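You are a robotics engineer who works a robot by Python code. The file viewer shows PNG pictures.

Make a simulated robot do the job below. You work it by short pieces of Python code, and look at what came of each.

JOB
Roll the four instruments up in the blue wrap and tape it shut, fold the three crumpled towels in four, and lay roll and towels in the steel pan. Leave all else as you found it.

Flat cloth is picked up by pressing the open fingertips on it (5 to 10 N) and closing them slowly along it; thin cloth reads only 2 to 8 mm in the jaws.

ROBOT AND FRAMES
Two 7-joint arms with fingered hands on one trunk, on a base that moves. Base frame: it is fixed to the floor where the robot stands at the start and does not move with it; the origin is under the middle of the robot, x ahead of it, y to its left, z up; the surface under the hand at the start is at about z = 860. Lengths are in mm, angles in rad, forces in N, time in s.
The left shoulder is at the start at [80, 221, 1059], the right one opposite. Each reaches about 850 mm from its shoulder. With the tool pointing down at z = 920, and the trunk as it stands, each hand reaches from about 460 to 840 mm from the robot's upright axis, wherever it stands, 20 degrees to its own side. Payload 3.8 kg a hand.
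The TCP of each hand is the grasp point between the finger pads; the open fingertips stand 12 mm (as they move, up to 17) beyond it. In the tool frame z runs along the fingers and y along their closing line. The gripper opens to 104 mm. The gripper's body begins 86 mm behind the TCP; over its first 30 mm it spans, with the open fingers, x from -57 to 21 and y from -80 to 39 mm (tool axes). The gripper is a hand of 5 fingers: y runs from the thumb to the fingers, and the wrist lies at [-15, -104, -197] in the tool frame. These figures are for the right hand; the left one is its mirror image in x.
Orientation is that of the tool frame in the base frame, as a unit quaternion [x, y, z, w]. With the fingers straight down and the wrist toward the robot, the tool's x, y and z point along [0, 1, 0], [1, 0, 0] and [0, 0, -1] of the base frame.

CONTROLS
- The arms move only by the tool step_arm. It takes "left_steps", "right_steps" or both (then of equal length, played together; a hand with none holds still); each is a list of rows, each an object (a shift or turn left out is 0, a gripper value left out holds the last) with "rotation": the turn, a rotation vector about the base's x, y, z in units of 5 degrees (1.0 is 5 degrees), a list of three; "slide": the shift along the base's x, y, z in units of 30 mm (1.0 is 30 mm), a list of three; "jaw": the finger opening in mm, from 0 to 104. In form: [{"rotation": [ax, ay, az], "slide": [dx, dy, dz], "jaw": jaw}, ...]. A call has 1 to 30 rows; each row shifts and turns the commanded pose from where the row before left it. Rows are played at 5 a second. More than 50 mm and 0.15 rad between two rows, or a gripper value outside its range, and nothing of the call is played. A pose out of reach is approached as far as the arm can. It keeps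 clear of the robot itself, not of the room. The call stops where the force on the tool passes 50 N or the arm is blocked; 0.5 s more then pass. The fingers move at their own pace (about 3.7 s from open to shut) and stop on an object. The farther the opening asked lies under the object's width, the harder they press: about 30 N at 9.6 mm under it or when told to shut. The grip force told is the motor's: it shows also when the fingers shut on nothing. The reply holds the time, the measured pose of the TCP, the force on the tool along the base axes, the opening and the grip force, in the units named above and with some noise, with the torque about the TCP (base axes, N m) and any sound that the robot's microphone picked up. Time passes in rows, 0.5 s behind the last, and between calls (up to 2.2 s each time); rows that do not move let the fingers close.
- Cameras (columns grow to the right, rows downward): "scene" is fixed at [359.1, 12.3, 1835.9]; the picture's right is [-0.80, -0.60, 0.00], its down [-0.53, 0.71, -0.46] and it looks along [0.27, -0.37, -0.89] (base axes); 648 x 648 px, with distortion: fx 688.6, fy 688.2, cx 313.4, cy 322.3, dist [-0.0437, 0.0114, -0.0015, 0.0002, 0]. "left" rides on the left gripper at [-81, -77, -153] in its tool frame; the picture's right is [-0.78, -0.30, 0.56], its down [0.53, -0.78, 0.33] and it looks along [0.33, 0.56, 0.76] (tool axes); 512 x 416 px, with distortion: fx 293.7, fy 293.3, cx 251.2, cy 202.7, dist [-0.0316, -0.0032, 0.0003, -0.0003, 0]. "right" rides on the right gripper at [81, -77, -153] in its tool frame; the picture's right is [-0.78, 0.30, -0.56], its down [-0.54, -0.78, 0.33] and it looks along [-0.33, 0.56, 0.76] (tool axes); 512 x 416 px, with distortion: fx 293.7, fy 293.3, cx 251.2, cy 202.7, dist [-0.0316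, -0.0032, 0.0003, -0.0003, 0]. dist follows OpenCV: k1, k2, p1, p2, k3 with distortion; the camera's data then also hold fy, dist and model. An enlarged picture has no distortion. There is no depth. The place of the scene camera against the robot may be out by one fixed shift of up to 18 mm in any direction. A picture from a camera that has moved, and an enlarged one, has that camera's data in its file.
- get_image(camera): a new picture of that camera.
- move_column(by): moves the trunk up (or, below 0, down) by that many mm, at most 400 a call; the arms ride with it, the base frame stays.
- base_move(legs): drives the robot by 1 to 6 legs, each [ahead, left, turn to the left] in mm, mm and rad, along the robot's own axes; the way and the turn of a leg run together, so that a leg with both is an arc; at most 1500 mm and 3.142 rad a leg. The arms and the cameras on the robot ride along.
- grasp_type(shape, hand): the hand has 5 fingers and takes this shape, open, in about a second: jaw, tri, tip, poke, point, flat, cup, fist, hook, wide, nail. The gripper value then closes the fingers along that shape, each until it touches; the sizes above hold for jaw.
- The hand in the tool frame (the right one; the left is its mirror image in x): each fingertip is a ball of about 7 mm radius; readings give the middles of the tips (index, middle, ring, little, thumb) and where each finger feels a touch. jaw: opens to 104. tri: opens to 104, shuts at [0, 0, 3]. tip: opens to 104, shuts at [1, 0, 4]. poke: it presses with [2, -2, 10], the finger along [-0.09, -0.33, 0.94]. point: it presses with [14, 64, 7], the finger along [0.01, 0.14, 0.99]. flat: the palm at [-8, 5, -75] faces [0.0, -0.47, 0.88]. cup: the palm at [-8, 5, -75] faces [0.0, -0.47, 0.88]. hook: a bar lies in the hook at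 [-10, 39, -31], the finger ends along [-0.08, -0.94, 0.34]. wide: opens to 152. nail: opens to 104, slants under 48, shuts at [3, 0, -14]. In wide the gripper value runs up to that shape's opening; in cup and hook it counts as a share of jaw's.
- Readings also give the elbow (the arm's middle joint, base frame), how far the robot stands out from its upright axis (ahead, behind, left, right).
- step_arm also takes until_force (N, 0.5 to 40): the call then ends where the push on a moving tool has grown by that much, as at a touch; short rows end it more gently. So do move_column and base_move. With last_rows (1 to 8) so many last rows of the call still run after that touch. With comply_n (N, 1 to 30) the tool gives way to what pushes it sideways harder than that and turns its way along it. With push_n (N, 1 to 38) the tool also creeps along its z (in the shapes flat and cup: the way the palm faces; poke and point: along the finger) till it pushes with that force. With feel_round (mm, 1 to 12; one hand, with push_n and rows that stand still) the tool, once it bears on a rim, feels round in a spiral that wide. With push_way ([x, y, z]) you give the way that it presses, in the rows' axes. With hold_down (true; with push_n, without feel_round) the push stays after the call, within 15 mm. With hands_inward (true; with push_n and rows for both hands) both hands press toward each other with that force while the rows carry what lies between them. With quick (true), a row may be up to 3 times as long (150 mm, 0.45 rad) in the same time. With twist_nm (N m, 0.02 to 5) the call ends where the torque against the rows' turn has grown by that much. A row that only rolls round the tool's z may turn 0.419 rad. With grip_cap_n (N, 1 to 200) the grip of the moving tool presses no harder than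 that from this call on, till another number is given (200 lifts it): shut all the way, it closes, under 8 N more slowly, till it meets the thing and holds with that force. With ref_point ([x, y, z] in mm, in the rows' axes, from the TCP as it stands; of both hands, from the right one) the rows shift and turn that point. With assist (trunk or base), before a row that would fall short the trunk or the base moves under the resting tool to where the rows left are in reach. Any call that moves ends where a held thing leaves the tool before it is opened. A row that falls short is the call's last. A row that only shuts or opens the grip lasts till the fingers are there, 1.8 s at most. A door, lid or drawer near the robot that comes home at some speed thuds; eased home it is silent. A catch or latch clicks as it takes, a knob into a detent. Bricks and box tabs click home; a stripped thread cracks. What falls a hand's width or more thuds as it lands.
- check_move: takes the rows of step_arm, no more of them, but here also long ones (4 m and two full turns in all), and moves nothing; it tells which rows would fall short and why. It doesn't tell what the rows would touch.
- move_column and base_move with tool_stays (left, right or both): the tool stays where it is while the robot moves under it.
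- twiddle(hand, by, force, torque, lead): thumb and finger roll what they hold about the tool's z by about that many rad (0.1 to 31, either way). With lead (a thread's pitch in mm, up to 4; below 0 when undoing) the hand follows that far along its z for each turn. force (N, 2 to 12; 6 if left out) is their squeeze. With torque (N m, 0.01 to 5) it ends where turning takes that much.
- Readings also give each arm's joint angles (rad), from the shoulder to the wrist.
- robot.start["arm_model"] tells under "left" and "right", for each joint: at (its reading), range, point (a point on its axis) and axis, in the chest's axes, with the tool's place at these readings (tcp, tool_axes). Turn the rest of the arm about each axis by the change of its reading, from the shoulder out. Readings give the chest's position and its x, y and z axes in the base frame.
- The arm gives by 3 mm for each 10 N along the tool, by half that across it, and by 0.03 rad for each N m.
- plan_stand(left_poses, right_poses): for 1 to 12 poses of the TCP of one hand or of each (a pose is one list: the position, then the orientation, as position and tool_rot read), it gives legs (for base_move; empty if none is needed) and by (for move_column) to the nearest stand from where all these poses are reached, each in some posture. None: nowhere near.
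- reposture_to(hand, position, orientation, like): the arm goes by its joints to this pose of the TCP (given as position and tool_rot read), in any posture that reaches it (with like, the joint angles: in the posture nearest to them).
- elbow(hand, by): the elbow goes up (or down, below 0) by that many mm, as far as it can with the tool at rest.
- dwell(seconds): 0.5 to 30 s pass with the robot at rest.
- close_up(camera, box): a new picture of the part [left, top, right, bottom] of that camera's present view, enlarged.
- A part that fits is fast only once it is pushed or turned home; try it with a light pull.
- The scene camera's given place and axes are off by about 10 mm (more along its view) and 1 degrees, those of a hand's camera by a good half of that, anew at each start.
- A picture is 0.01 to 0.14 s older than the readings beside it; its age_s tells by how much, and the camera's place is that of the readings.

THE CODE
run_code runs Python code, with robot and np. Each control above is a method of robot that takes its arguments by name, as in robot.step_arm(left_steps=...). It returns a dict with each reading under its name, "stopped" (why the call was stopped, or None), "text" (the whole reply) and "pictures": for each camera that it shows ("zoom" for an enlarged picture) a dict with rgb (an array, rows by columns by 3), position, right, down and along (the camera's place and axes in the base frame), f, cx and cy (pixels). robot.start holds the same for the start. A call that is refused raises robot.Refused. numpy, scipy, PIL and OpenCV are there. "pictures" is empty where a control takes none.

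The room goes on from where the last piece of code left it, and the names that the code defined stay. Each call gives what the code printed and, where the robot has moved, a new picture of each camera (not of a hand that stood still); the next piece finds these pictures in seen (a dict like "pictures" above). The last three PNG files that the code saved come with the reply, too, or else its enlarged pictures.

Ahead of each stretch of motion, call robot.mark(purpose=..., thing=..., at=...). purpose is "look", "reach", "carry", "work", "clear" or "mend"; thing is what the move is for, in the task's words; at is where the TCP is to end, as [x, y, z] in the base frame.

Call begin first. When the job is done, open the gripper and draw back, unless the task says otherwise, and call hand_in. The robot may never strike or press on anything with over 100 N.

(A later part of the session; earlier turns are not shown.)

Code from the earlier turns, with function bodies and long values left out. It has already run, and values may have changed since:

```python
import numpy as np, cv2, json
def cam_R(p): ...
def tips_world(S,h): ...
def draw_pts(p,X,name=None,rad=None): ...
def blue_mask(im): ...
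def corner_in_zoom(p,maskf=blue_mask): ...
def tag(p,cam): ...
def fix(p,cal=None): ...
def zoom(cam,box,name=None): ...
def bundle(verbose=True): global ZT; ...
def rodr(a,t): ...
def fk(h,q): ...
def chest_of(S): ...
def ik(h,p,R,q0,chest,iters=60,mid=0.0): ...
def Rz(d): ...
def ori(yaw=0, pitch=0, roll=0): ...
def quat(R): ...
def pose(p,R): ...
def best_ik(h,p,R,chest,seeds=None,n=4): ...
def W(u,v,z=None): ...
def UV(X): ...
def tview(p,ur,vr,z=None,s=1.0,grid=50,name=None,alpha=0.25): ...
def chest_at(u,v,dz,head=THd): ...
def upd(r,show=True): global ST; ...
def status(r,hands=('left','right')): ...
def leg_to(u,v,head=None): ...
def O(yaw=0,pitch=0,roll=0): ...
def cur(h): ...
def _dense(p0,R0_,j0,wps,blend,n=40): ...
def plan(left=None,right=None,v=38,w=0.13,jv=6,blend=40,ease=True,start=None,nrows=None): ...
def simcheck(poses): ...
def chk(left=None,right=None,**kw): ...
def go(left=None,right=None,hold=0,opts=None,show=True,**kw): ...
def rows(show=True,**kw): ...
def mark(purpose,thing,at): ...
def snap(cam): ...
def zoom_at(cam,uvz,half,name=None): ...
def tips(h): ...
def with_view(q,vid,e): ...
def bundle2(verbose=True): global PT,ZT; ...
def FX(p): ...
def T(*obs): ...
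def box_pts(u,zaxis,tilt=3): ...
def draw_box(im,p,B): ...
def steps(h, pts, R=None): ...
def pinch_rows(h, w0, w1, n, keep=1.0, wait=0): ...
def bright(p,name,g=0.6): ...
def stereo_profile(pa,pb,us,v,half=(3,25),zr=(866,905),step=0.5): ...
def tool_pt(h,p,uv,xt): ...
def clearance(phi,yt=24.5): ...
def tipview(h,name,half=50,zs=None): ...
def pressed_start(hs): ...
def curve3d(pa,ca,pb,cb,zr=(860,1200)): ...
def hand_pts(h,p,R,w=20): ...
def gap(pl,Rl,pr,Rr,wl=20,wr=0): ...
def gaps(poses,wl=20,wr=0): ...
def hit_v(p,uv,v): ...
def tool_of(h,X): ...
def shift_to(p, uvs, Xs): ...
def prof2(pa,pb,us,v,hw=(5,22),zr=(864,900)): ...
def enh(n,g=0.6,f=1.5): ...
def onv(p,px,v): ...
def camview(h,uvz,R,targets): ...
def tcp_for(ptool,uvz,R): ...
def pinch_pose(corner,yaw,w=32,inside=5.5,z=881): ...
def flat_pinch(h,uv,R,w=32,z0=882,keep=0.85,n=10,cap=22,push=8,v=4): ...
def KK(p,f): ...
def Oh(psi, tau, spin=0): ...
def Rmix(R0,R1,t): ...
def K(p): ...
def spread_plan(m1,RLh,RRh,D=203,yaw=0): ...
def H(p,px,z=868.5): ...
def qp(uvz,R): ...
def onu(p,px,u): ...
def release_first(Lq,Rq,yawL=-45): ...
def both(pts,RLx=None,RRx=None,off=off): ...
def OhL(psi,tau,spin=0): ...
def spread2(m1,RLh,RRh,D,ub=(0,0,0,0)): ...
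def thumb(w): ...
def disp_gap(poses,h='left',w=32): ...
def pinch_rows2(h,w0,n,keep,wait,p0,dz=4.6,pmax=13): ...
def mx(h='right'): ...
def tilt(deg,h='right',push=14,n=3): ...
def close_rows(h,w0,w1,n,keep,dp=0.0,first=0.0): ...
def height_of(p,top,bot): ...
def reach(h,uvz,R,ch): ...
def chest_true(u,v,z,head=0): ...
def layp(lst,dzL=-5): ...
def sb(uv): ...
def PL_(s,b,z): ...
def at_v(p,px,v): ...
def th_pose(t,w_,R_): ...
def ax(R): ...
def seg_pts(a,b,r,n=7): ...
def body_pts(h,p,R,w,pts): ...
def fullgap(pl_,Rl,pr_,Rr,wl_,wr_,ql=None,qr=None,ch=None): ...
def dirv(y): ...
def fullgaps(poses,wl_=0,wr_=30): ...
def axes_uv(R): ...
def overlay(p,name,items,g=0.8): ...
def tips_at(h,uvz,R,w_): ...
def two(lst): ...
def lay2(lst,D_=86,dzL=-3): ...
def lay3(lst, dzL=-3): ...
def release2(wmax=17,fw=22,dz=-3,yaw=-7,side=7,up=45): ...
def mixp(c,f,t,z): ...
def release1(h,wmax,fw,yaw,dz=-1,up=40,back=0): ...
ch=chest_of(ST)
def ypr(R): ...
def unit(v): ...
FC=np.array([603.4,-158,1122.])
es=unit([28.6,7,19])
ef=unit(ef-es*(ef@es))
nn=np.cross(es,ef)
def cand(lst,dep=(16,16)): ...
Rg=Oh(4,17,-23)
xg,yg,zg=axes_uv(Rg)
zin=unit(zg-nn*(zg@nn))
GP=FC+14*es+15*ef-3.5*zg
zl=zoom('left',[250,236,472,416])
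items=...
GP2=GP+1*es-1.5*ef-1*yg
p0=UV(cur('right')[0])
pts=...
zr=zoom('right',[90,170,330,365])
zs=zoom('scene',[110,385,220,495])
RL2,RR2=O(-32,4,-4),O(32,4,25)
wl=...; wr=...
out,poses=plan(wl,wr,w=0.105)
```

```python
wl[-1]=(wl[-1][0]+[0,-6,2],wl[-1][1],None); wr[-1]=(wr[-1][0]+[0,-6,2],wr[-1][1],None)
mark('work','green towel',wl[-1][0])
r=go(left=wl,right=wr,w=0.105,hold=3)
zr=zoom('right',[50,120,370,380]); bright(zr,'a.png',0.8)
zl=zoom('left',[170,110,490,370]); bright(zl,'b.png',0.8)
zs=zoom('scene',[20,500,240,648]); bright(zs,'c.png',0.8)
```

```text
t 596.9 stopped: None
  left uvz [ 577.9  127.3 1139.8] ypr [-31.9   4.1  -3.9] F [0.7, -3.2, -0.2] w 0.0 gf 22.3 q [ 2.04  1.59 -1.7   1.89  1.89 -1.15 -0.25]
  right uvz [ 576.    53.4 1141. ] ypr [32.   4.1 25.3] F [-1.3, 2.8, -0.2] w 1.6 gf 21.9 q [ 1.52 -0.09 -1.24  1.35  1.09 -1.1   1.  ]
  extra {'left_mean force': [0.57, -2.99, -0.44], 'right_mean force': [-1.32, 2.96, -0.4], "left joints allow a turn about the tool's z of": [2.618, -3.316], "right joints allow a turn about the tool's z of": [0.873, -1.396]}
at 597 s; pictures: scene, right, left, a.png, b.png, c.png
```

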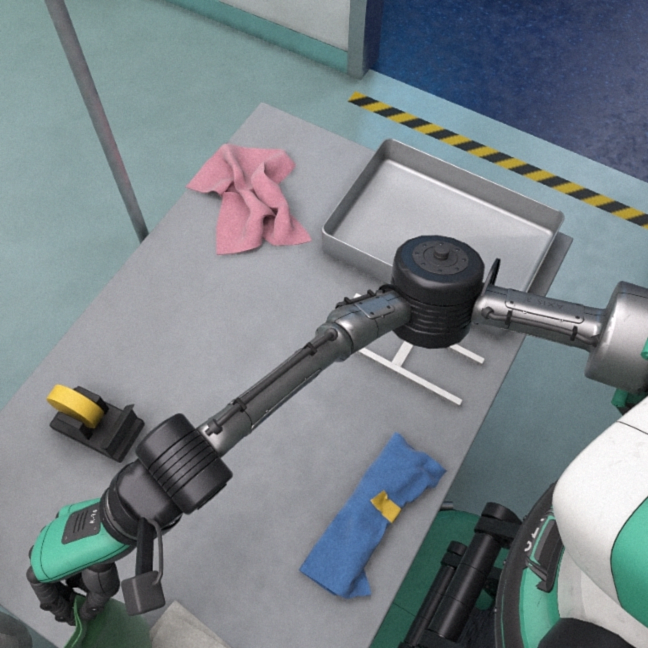

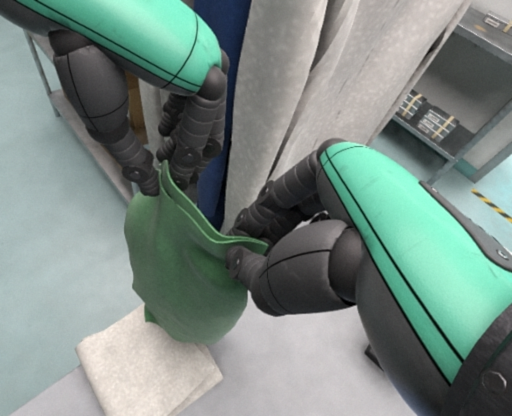

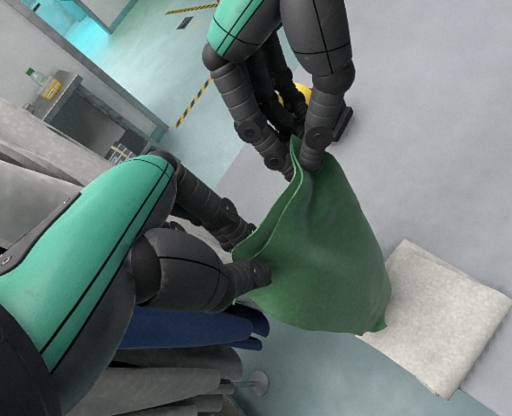

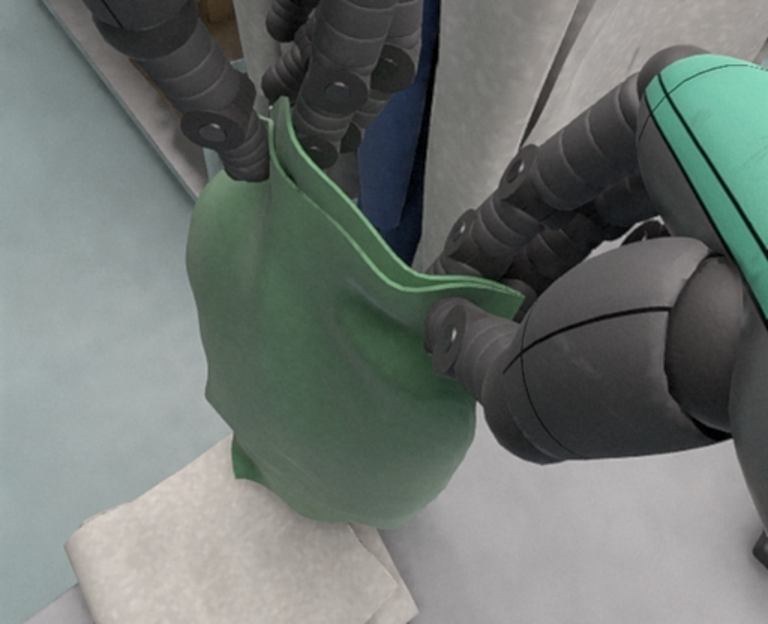

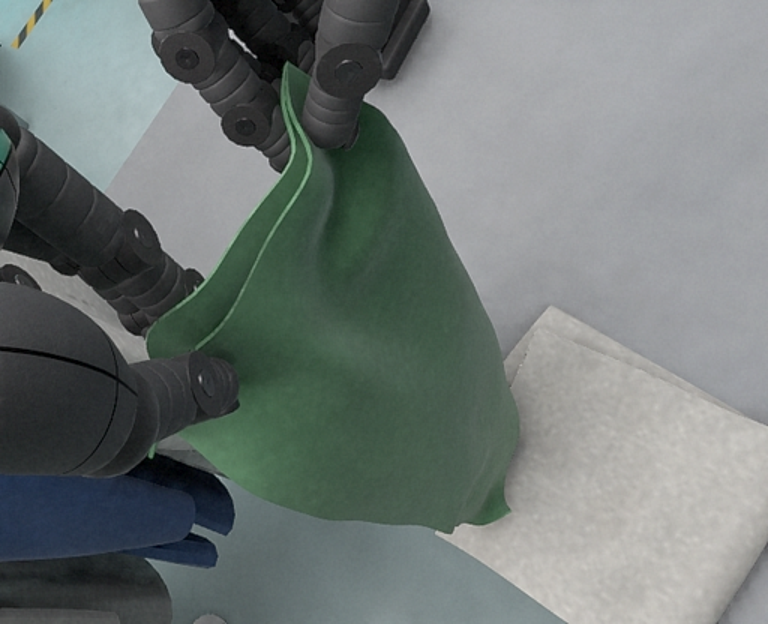

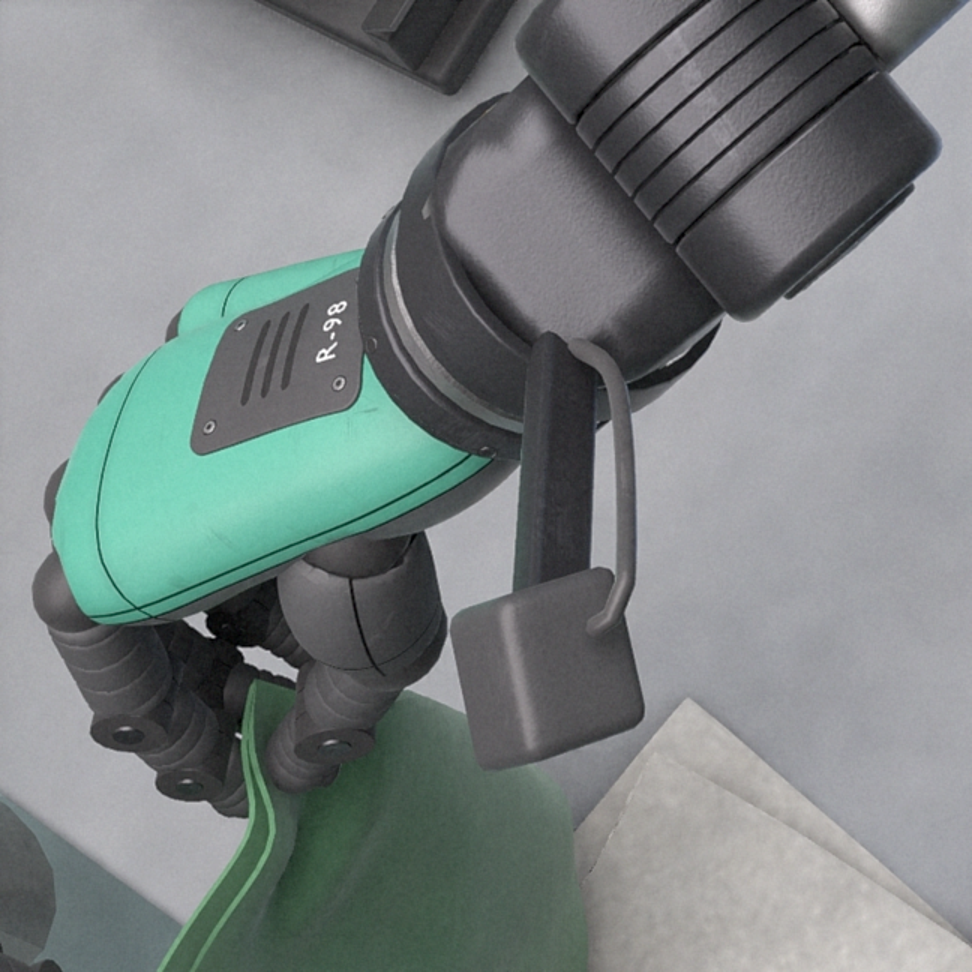

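```python
print('curl corner',T((zl,K((510,513))),(zr,K((236,476)))),'other',T((zl,K((452,532))),(zr,K((207,395)))))
for z_ in [895,910]:
    print(z_,'L',[H(zl,K(p),z_).round(0).tolist() for p in [(452,532),(510,513),(505,480),(520,430),(500,355)]])
    print(z_,'R',[H(zr,K(p),z_).round(0).tolist() for p in [(207,395),(236,476),(262,485),(310,520),(385,529),(440,495),(472,440)]])
    print(z_,'S',[H(zs,K(p),z_).round(0).tolist() for p in [(588,960),(580,840),(545,775),(470,720)]])
print('white',[H(zl,K(p),z) for p,z in [((550,306),870),((535,330),880),((437,533),880)]],[H(zr,K(p),z) for p,z in [((416,612),870),((400,582),880),((66,545),878)]])
```

```text
curl corner (array([530.7, 117. , 909.6]), array([4.5, 4.5])) other (array([532.7, 135.7, 982. ]), array([3.3, 3.3]))
895 L [[555.0, 144.0], [538.0, 119.0], [547.0, 107.0], [553.0, 81.0], [580.0, 50.0]]
895 R [[537.0, 168.0], [528.0, 119.0], [536.0, 106.0], [546.0, 76.0], [575.0, 47.0], [610.0, 42.0], [644.0, 55.0]]
895 S [[551.0, 72.0], [572.0, 49.0], [592.0, 40.0], [620.0, 40.0]]
910 L [[552.0, 143.0], [535.0, 119.0], [544.0, 107.0], [550.0, 82.0], [576.0, 53.0]]
910 R [[535.0, 162.0], [527.0, 115.0], [535.0, 103.0], [545.0, 73.0], [573.0, 46.0], [606.0, 41.0], [639.0, 53.0]]
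910 S [[548.0, 71.0], [569.0, 48.0], [588.0, 39.0], [616.0, 39.0]]
white [array([578.3,   7.2]), array([575.8,  26. ]), array([564.7, 150.8])] [array([568.6,   5.5]), array([568.8,  22.3]), array([445.8, 144.2])]
at 597 s; pictures: none, as the robot has not moved
```

```python
for rl,rr in [((-32,4,-4),(20,6,34)),((-32,4,-4),(12,6,40)),((-28,4,-8),(12,6,38)),((-30,4,-8),(5,6,42)),((-24,4,-10),(15,6,38)),((-34,4,-6),(15,6,33))]:
    print(rl,rr,round(gap(W(500,36,950),O(*rl),W(500,-36,950),O(*rr),0,2)),round(gap(W(500,36,950),O(rl[0],-3,rl[2]),W(500,-36,950),O(rr[0],-3,rr[2]),0,2)), reach('right',(430,50,990),O(*rr),ch))
```

```text
(-32, 4, -4) (20, 6, 34) 32 29 (0.42, 411)
(-32, 4, -4) (12, 6, 40) 34 33 (0.42, 404)
(-28, 4, -8) (12, 6, 38) 36 35 (0.41, 406)
(-30, 4, -8) (5, 6, 42) 36 35 (0.39, 403)
(-24, 4, -10) (15, 6, 38) 37 36 (0.43, 406)
(-34, 4, -6) (15, 6, 33) 34 31 (0.38, 412)
at 597 s; pictures: none, as the robot has not moved
```

```python
RL2,RR2=O(-24,4,-8),O(12,6,34); RL3,RR3=O(-24,-4,-10),O(16,-3,25)
wl,wr=lay3([(606,90,1140,0,0,72),(594,90,1124,0,0,72),(560,90,1104,0,0,72),(510,90,1058,0,0,72),(447,90,994,0,0,72)],dzL=-5)
out,poses=plan(wl,wr,v=17,w=0.08,blend=15); print(fullgaps(poses,0,2)); chk(wl,wr,v=17,w=0.08,blend=15)
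r=go(left=wl,right=wr,v=17,w=0.08,blend=15,hold=1)
zr=zoom('right',[50,120,370,380]); bright(zr,'a.png',0.8)
zl=zoom('left',[170,110,490,370]); bright(zl,'b.png',0.8)
zs=zoom('scene',[100,540,280,648]); bright(zs,'c.png',0.8)
```

```text
([21, 24, 28, 33, 35, 36, 36, 36, 36, 36, 36, 36, 36, 36, 36, 36, 36, 36, 36, 36], [0.19, 0.32])
 sim left err 0.0 margin 0.19 q [ 1.41  2.09 -1.62  2.32  1.87 -0.66 -0.36] elbow [  42.  258. 1259.]
 sim right err 0.0 margin 0.32 q [ 1.09 -0.03 -1.52  1.85  0.27 -1.27  1.83] elbow [ 410. -412. 1087.]
 rows 19
every row is in reach
left fingertips at the last pose, as now bent (base frame): [[436.0, 157.0, 986.0], [441.0, 168.0, 983.0], [443.0, 190.0, 986.0], [450.0, 206.0, 996.0], [425.0, 166.0, 985.0]]
right fingertips at the last pose, as now bent (base frame): [[450.0, 101.0, 993.0], [453.0, 86.0, 985.0], [453.0, 71.0, 977.0], [460.0, 53.0, 981.0], [440.0, 91.0, 993.0]]
t 601.5 stopped: None
  left uvz [446.9 126.2 989.5] ypr [-24.4   4.1  -7.9] F [0.5, 0.0, -0.5] w 0.0 gf 21.9 q [ 1.91  2.15 -1.96  2.32  1.69 -0.9  -0.3 ]
  right uvz [448.6  53.3 993.2] ypr [11.8  6.  33.8] F [-0.8, -0.2, -0.4] w 1.6 gf 22.5 q [ 1.29 -0.04 -1.64  1.85  0.36 -1.23  2.  ]
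  extra {"left joints allow a turn about the tool's z of": [3.142, -0.524], "right joints allow a turn about the tool's z of": [1.047, -3.316]}
at 602 s; pictures: scene, right, left, a.png, b.png, c.png
```

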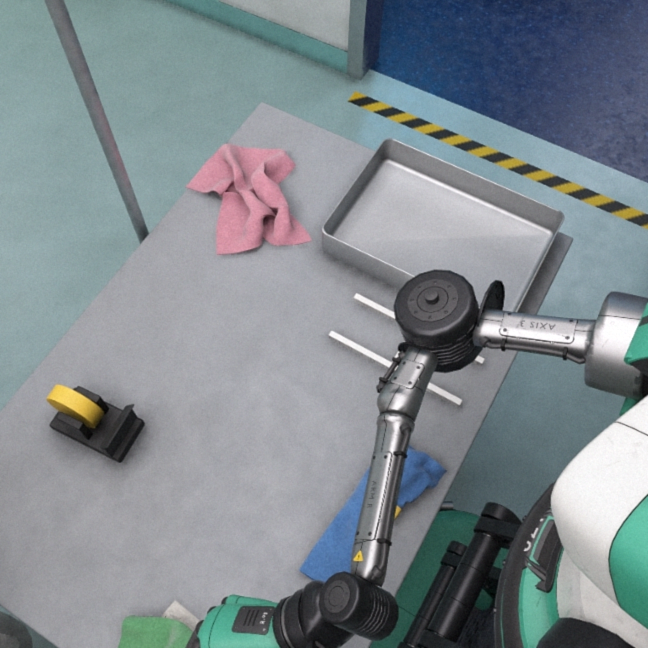

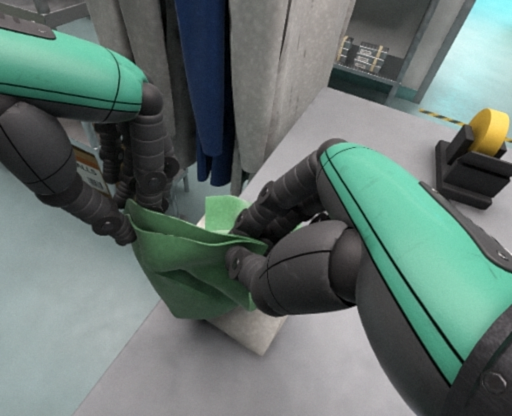

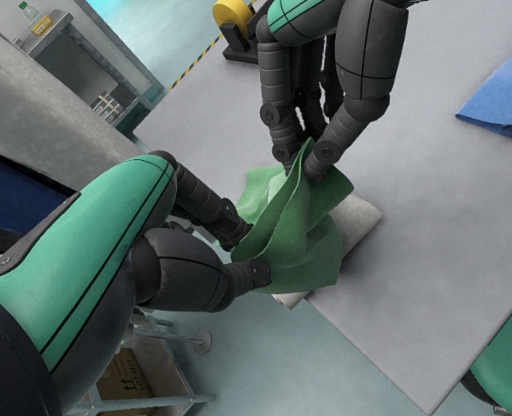

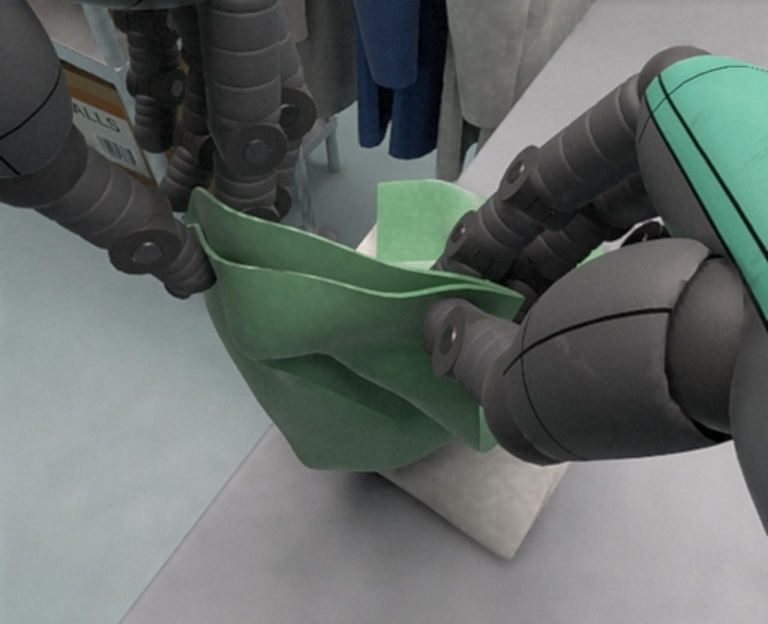

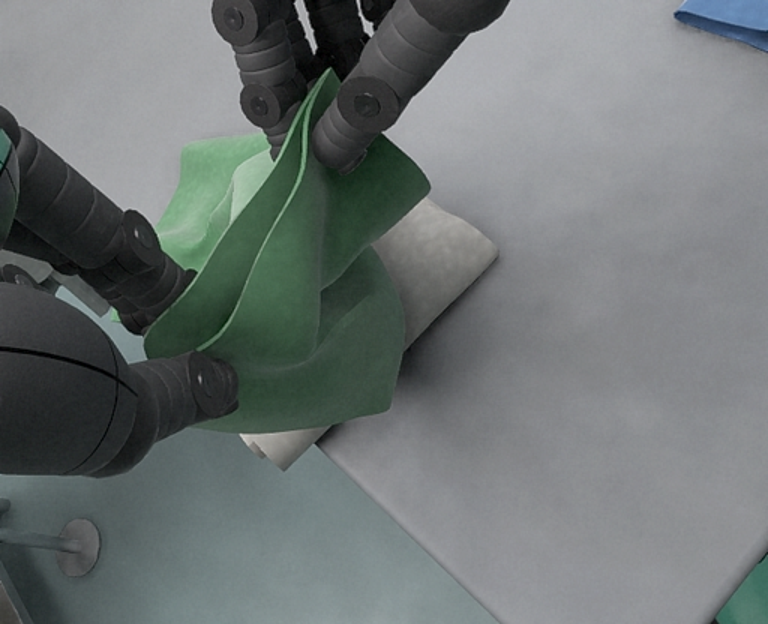

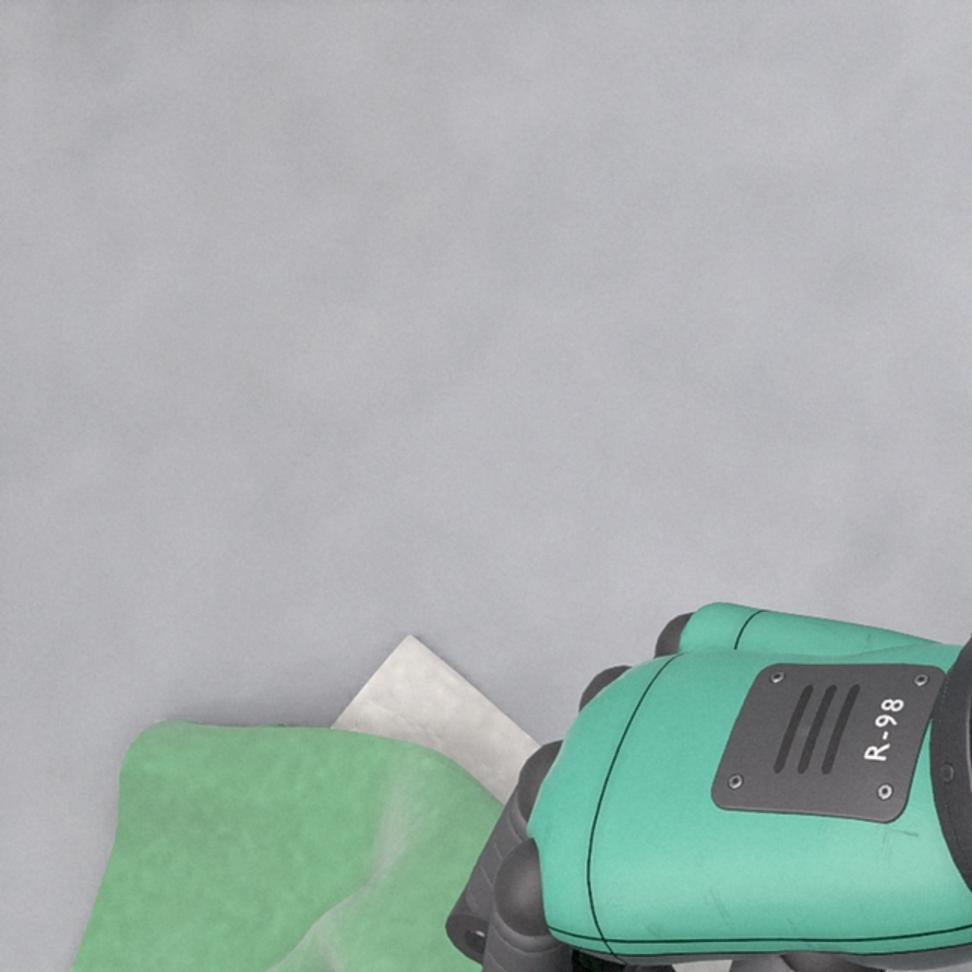

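```python
zr=zoom('right',[110,170,330,360]); bright(zr,'a.png',0.6)
zl=zoom('left',[210,130,410,320]); bright(zl,'b.png',0.6)
print('scene',[H(zs,K(p),z).round(0).tolist() for p,z in [((130,745),872),((75,970),872),((330,728),880),((440,755),890),((410,635),870)]])
print('right',[H(zr_,K(p),z).round(0).tolist() for zr_,p,z in []])
```

```text
scene [[617.0, 57.0], [597.0, 103.0], [576.0, 28.0], [547.0, 19.0], [574.0, 2.0]]
right []
at 602 s; pictures: a.png, b.png
```

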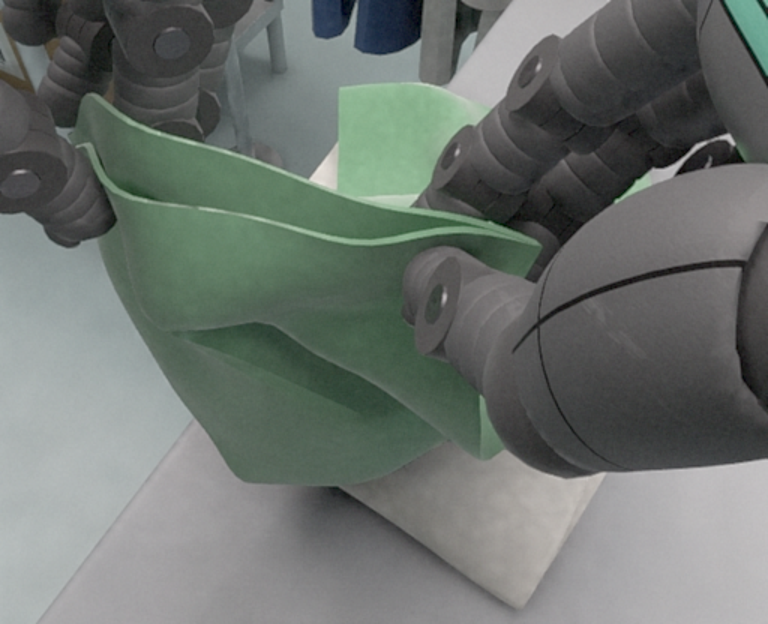

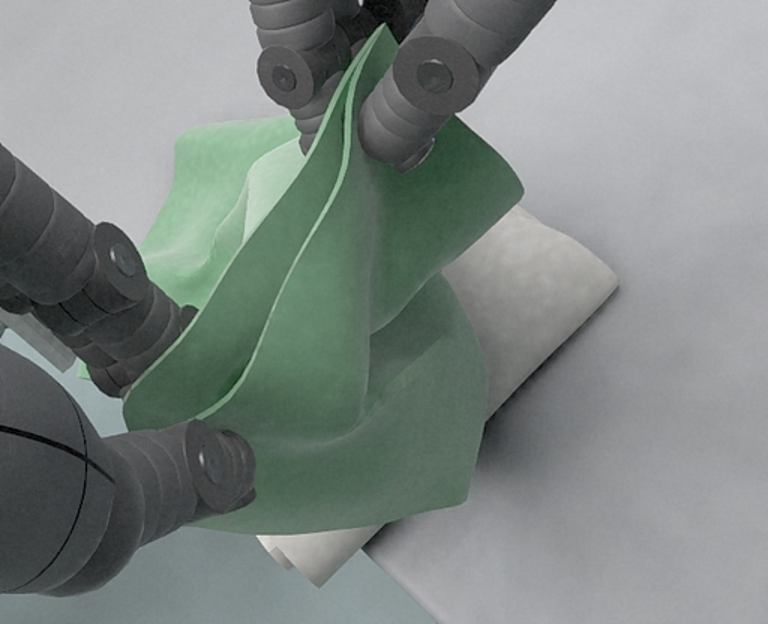

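```python
print('near-left bulge',T((zl,K((466,502))),(zr,K((243,480)))))
print('right bulge',T((zl,K((524,192))),(zr,K((487,459)))))
print('far-left corner',T((zl,K((78,378))),(zr,K((339,87)))))
print('far-right',T((zl,K((180,133))),(zs,K((135,738)))))
print('pleat',T((zl,K((372,335))),(zr,K((272,324)))))
print('white near right corner',T((zl,K((619,285))),(zr,K((522,608)))))
```

```text
near-left bulge (array([426.7,  99.1, 886.5]), array([4.5, 4.5]))
right bulge (array([443.1,  37. , 947.5]), array([3.5, 3.5]))
far-left corner (array([550.1, 154.2, 897.1]), array([3.6, 3.6]))
far-right (array([617.1,  58.7, 875.7]), array([3.7, 3.7]))
pleat (array([437. ,  87.6, 968.6]), array([3.4, 3.4]))
white near right corner (array([443.1,  18.5, 861.9]), array([4.1, 4.1]))
at 602 s; pictures: none, as the robot has not moved
```

```python
wl,wr=lay3([(490,90,1055,0,0,74),(555,90,1115,0,0,76),(612,90,1146,0,0,77)],dzL=-5)
mark('mend','green towel',wl[-1][0])
r=go(left=wl,right=wr,v=22,hold=5)
zr=zoom('right',[50,120,370,380]); bright(zr,'a.png',0.7)
zl=zoom('left',[170,110,490,370]); bright(zl,'b.png',0.7)
zs=zoom('scene',[20,500,240,648]); bright(zs,'c.png',0.8)
```

```text
t 605.0 stopped: None
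  left uvz [ 612.9  127.5 1142.4] ypr [-23.9   4.2  -8.1] F [0.6, -2.7, -0.3] w 0.0 gf 22.2 q [ 2.06  1.49 -1.75  1.78  1.87 -1.1  -0.11]
  right uvz [ 611.7   52.1 1146.7] ypr [12.1  6.2 34.2] F [-1.7, 2.4, -0.9] w 1.6 gf 22.2 q [ 1.62 -0.04 -1.4   1.41  0.92 -1.01  1.55]
  extra {'left_mean force': [0.76, -2.8, -0.27], 'right_mean force': [-1.64, 2.52, -0.98], "left joints allow a turn about the tool's z of": [1.745, -3.142], "right joints allow a turn about the tool's z of": [0.873, -0.698]}
at 606 s; pictures: scene, right, left, a.png, b.png, c.png
```

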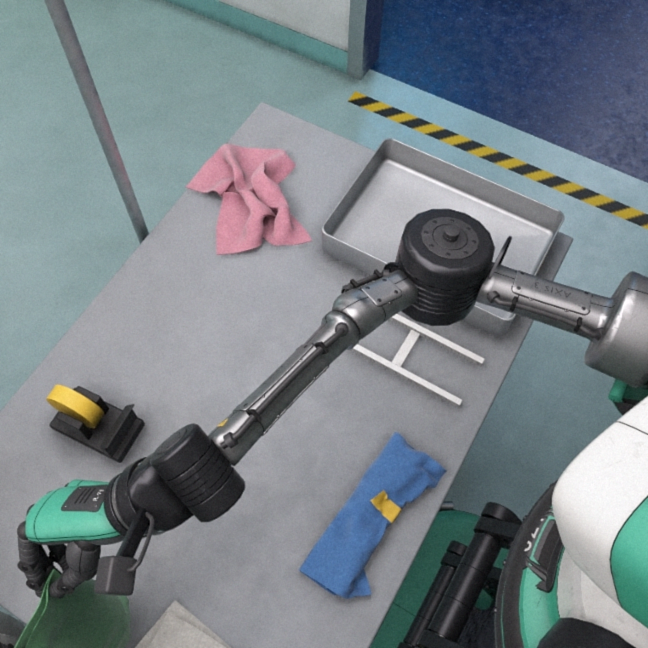

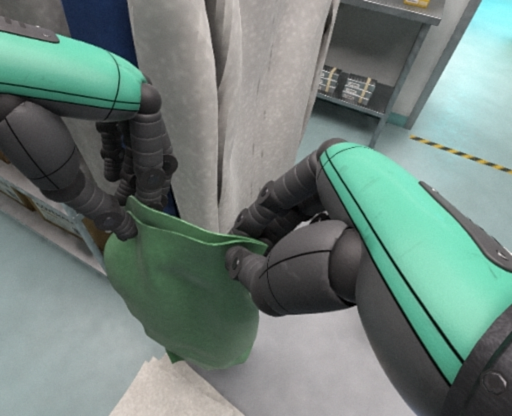

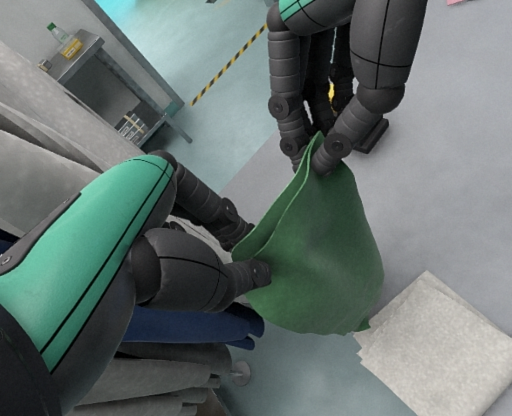

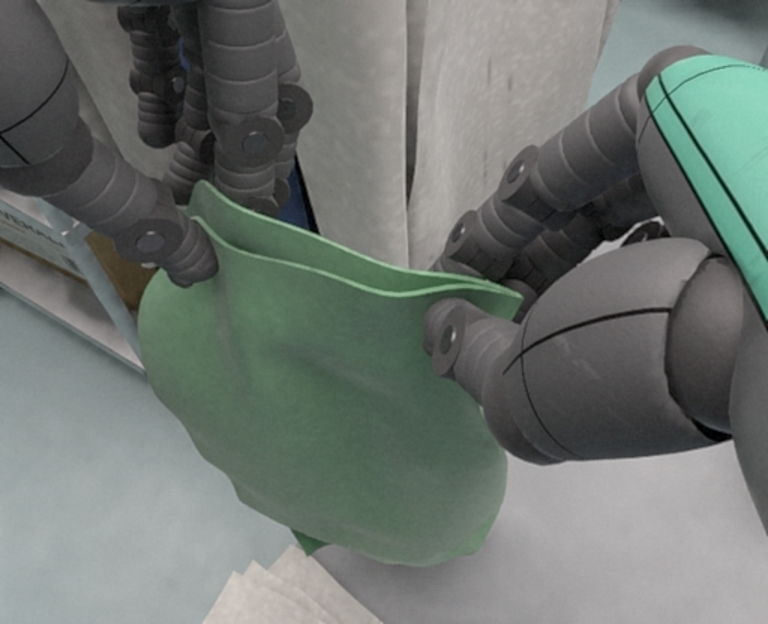

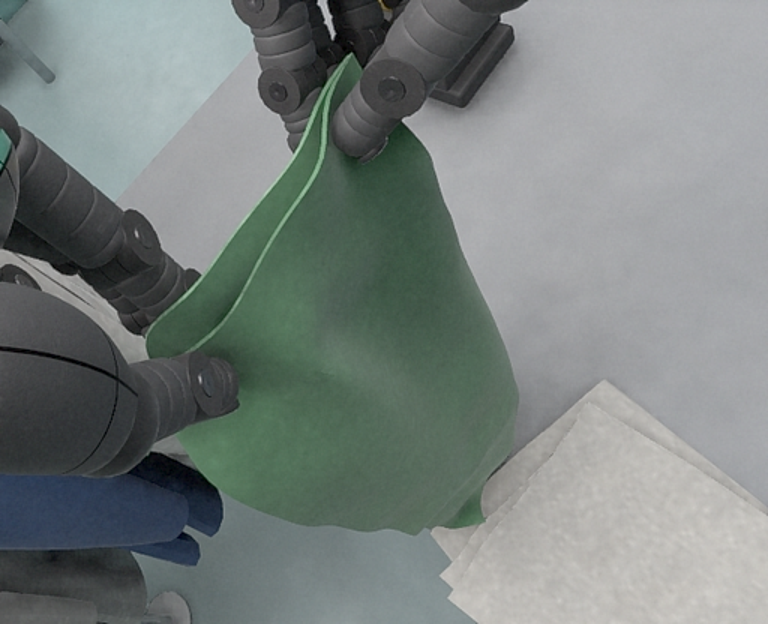

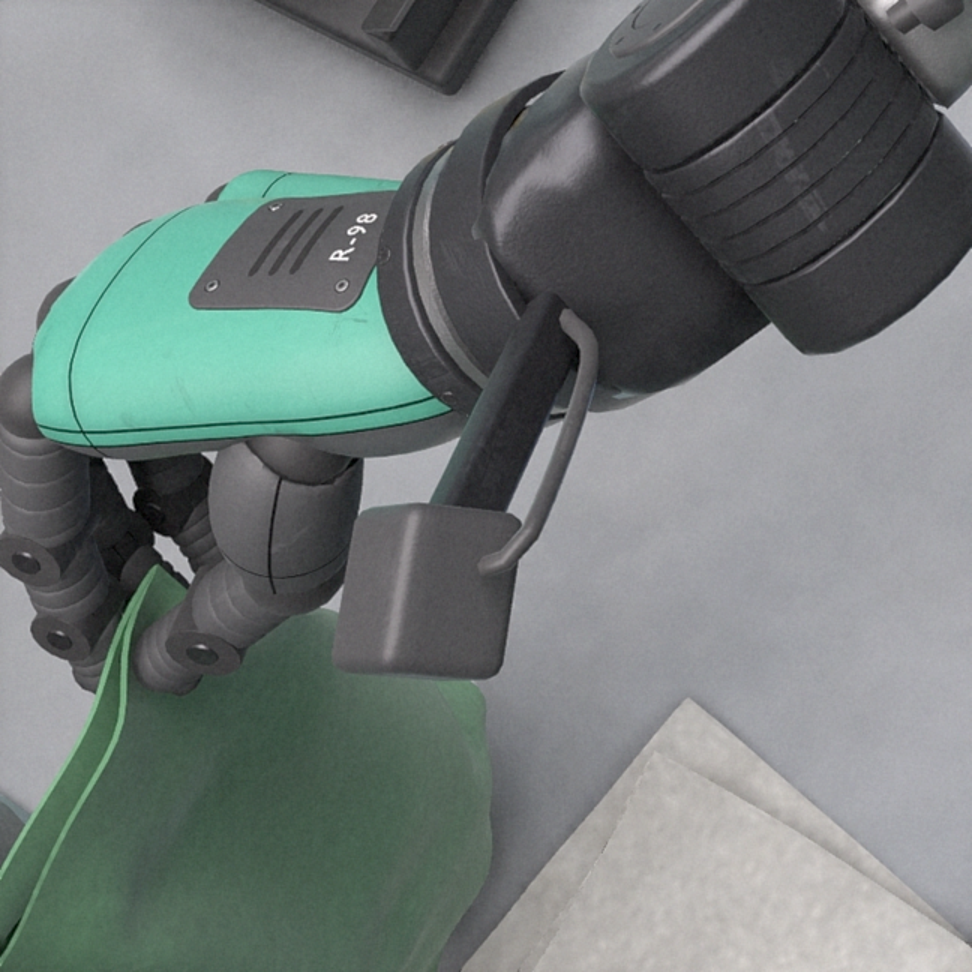

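```python
print('curl corner',T((zl,K((485,522))),(zr,K((307,554)))),'other',T((zl,K((415,535))),(zr,K((238,498)))))
print('right corner',T((zs,K((482,695))),(zr,K((477,550)))))
print(curve3d(zs,[K(p) for p in [(470,683),(486,720),(493,780),(491,860),(470,910),(445,955)]],zr,[K(p) for p in [(507,470),(495,520),(477,550),(450,558),(420,566),(380,560),(330,543),(290,528),(240,500)]],(860,1050)))
print(curve3d(zs,[K(p) for p in [(470,683),(486,720),(493,780),(491,860),(470,910),(445,955)]],zl,[K(p) for p in [(435,175),(465,260),(500,335),(518,400),(512,450),(485,480),(460,512),(415,535)]],(860,1050)))
z1=zoom('right',[140,300,280,400]); bright(z1,'a.png',0.55)
z2=zoom('left',[310,250,420,350]); bright(z2,'b.png',0.55)
```

```text
curl corner (array([573.5, 109.4, 915.5]), array([3.8, 3.8])) other (array([572.4, 131.4, 988. ]), array([1.7, 1.7]))
right corner (array([644.1,  39.5, 819.1]), array([3.8, 3.8]))
[[635.4  33.2 863.    7.7]
 [625.3  39.2 860.   10.3]
 [612.9  51.4 860.   10.6]
 [599.6  69.2 860.   12.4]
 [596.4  83.2 860.    9.1]
 [595.2  96.6 860.    6.4]]
[[618.3  30.2 924.    0.1]
 [611.6  36.3 911.    0.2]
 [597.7  47.4 919.5   0.3]
 [586.   64.4 916.    0.1]
 [576.   74.7 945.5   0.2]
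 [579.3  89.  927.    0. ]]
at 607 s; pictures: a.png, b.png
```

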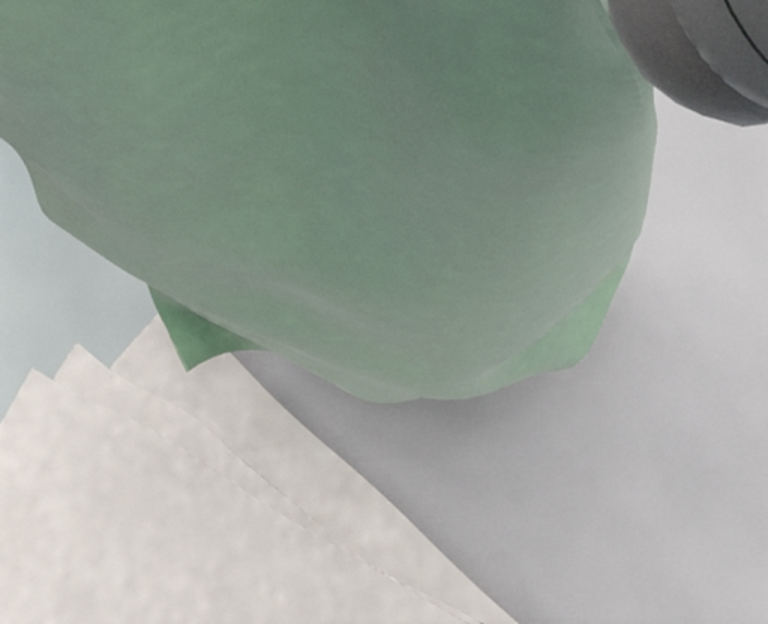

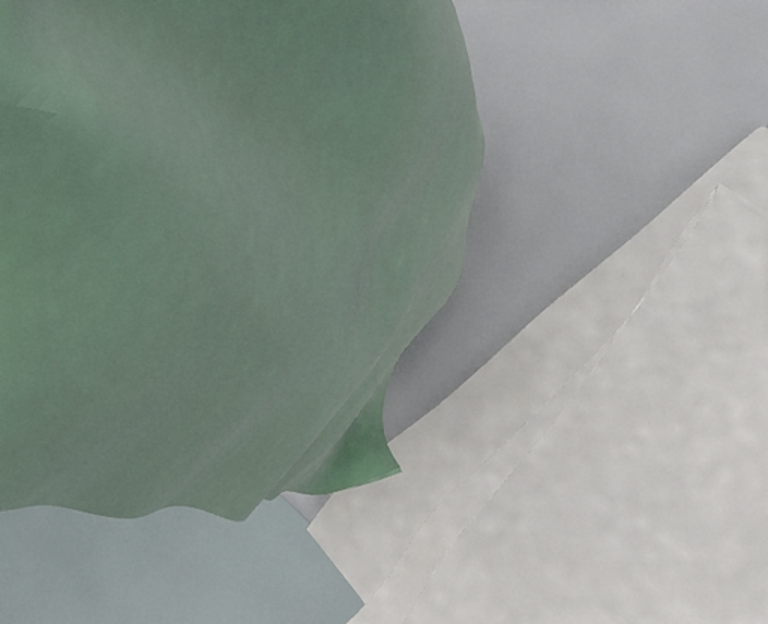

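```python
wl,wr=lay3([(652,92,1128,0,0,76),(648,92,1100,0,0,76),(625,92,1078,0,0,76),(580,92,1064,0,0,76),(545,92,1060,0,0,76)],dzL=-4)
kw=dict(v=15,w=0.08,blend=18)
out,poses=plan(wl,wr,**kw); print(fullgaps(poses,0,2),robot.check_move(**out)['text'].split('\n')[0])
mark('work','green towel',wl[-1][0])
r=go(left=wl,right=wr,hold=1,**kw)
zr=zoom('right',[50,120,370,380]); bright(zr,'a.png',0.7)
zl=zoom('left',[170,110,490,370]); bright(zl,'b.png',0.7)
zs=zoom('scene',[60,500,260,648]); bright(zs,'c.png',0.8)
```

```text
([39, 39, 40, 40, 40, 40, 40, 40, 40, 40, 40, 40, 40, 40, 40], [0.46, 0.32]) every row is in reach
t 610.1 stopped: None
  left uvz [ 544.9  130.5 1055.2] ypr [-23.9   3.8  -7.8] F [0.9, -2.5, -0.2] w 0.0 gf 21.9 q [ 1.95  1.77 -1.83  2.06  1.77 -0.96 -0.15]
  right uvz [ 545.9   53.9 1059.9] ypr [11.9  6.1 34.1] F [-1.7, 2.3, -0.9] w 1.6 gf 21.8 q [ 1.55 -0.   -1.59  1.65  0.69 -1.    1.87]
  extra {"left joints allow a turn about the tool's z of": [2.967, -2.967], "right joints allow a turn about the tool's z of": [1.222, -2.443]}
at 610 s; pictures: scene, right, left, a.png, b.png, c.png
```

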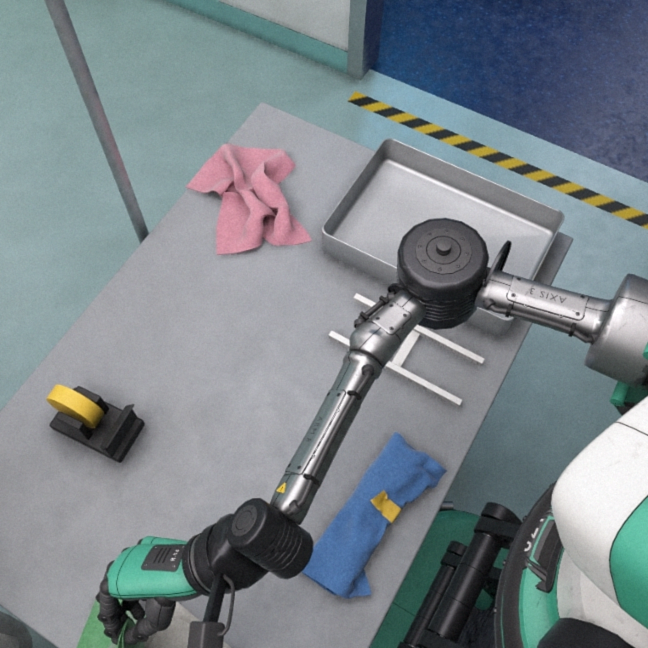

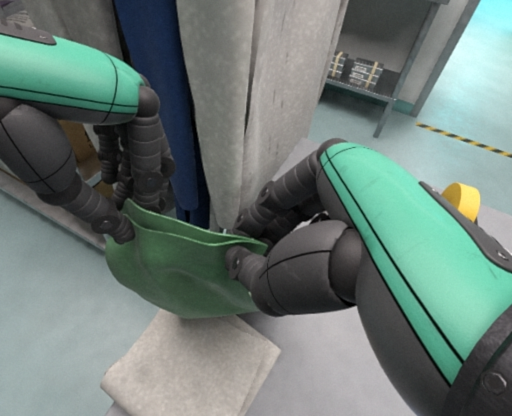

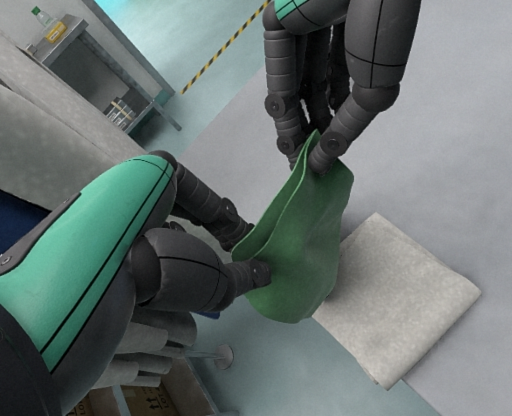

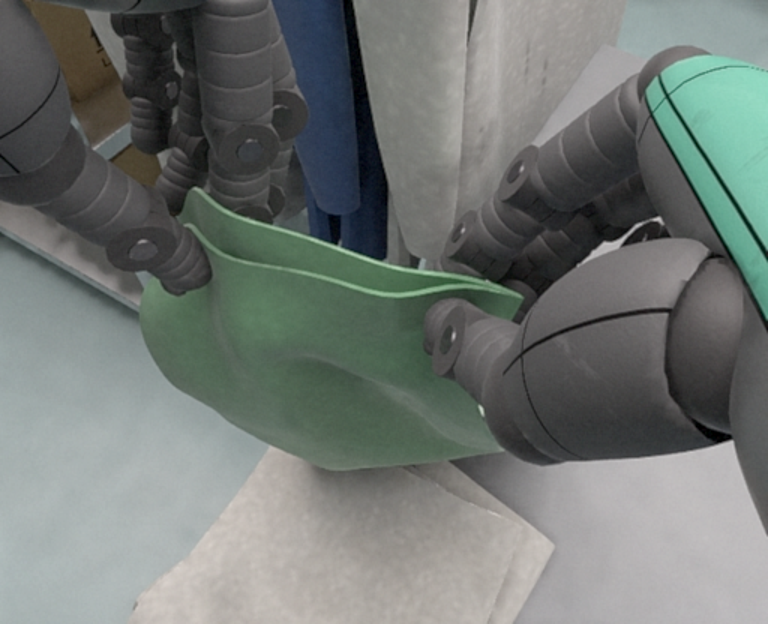

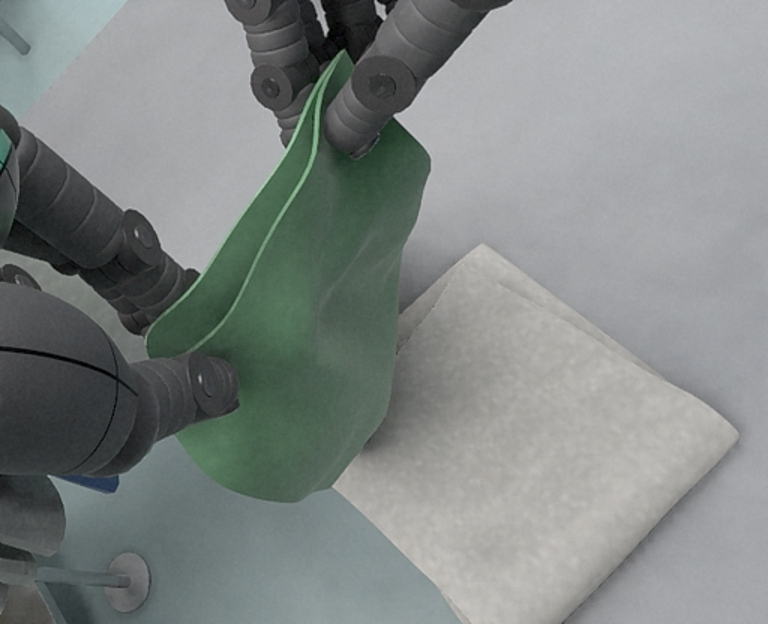

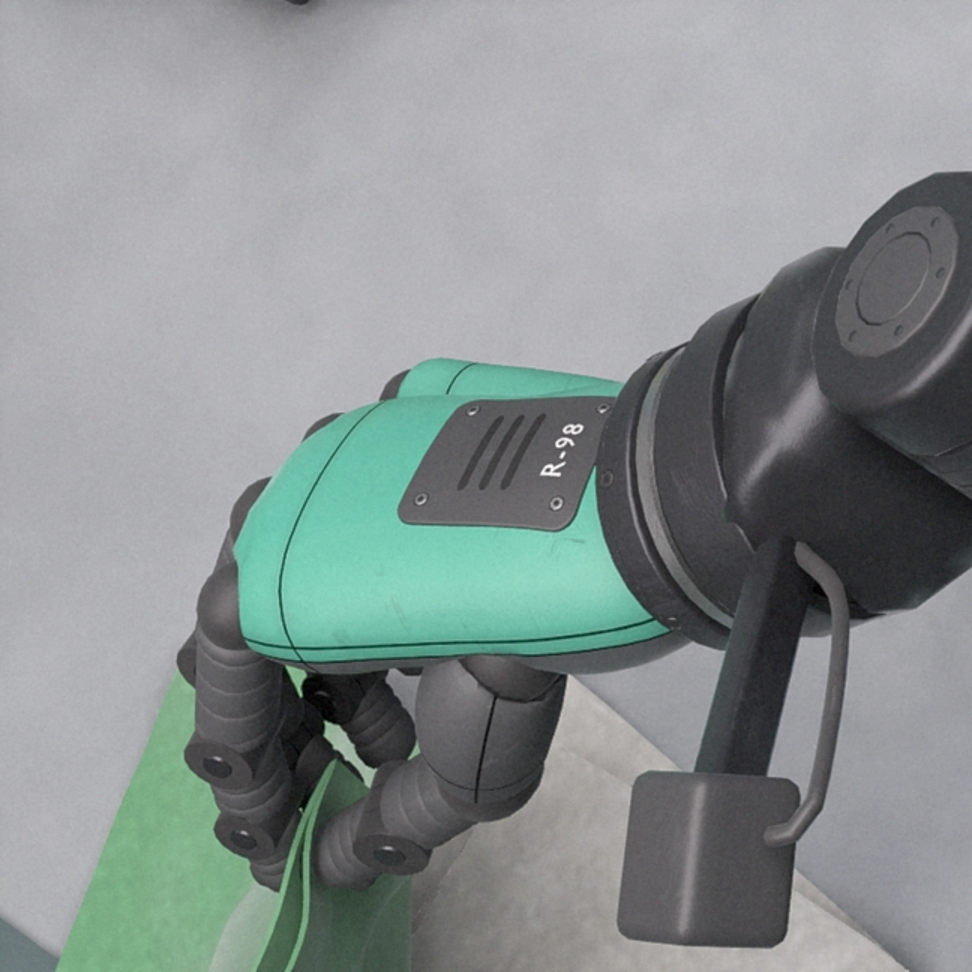

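```python
print([H(zs,K(p),872).round(0).tolist() for p in [(175,672),(120,800),(57,965)]],[H(zs,K(p),866.5).round(0).tolist() for p in [(5,920),(55,960)]])
print('white',[H(zl,K(p),z) for p,z in [((483,245),870),((738,435),874),((333,487),880)]])
print('bulge',T((zl,K((372,438))),(zr,K((330,470)))))
```

```text
[[665.0, 58.0], [657.0, 91.0], [645.0, 130.0]] [[666.0, 130.0], [648.0, 130.0]]
white [array([575.8,   7.5]), array([448. ,  21.4]), array([549.5, 149.4])]
bulge (array([546.6, 117.6, 873.6]), array([6.3, 6.3]))
at 610 s; pictures: none, as the robot has not moved
```

```python
wl,wr=lay3([(500,92,1062,0,0,76),(465,92,1060,0,0,76)],dzL=-6)
out,poses=plan(wl,wr,**kw); print(fullgaps(poses,0,2),robot.check_move(**out)['text'].split('\n')[0])
r=go(left=wl,right=wr,hold=1,**kw)
zr=zoom('right',[50,120,370,380]); bright(zr,'a.png',0.7)
zl=zoom('left',[170,110,490,370]); bright(zl,'b.png',0.7)
zs=zoom('scene',[80,520,260,648]); bright(zs,'c.png',0.8)
```

```text
([40, 40, 40, 40, 40, 40, 40, 40], [0.23, 0.35]) every row is in reach
t 612.0 stopped: None
  left uvz [ 463.4  130.4 1053.7] ypr [-24.1   4.   -8.2] F [0.9, -1.6, -0.3] w 0.0 gf 22.0 q [ 1.96  2.08 -1.79  2.29  1.78 -1.05 -0.21]
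  right uvz [ 463.9   53.7 1059.3] ypr [12.   6.3 33.6] F [-1.5, 1.2, -0.9] w 1.6 gf 21.3 q [ 1.55 -0.04 -1.61  1.86  0.6  -1.19  2.05]
  extra {"left joints allow a turn about the tool's z of": [3.142, -0.698], "right joints allow a turn about the tool's z of": [1.396, -3.142]}
at 612 s; pictures: scene, right, left, a.png, b.png, c.png
```

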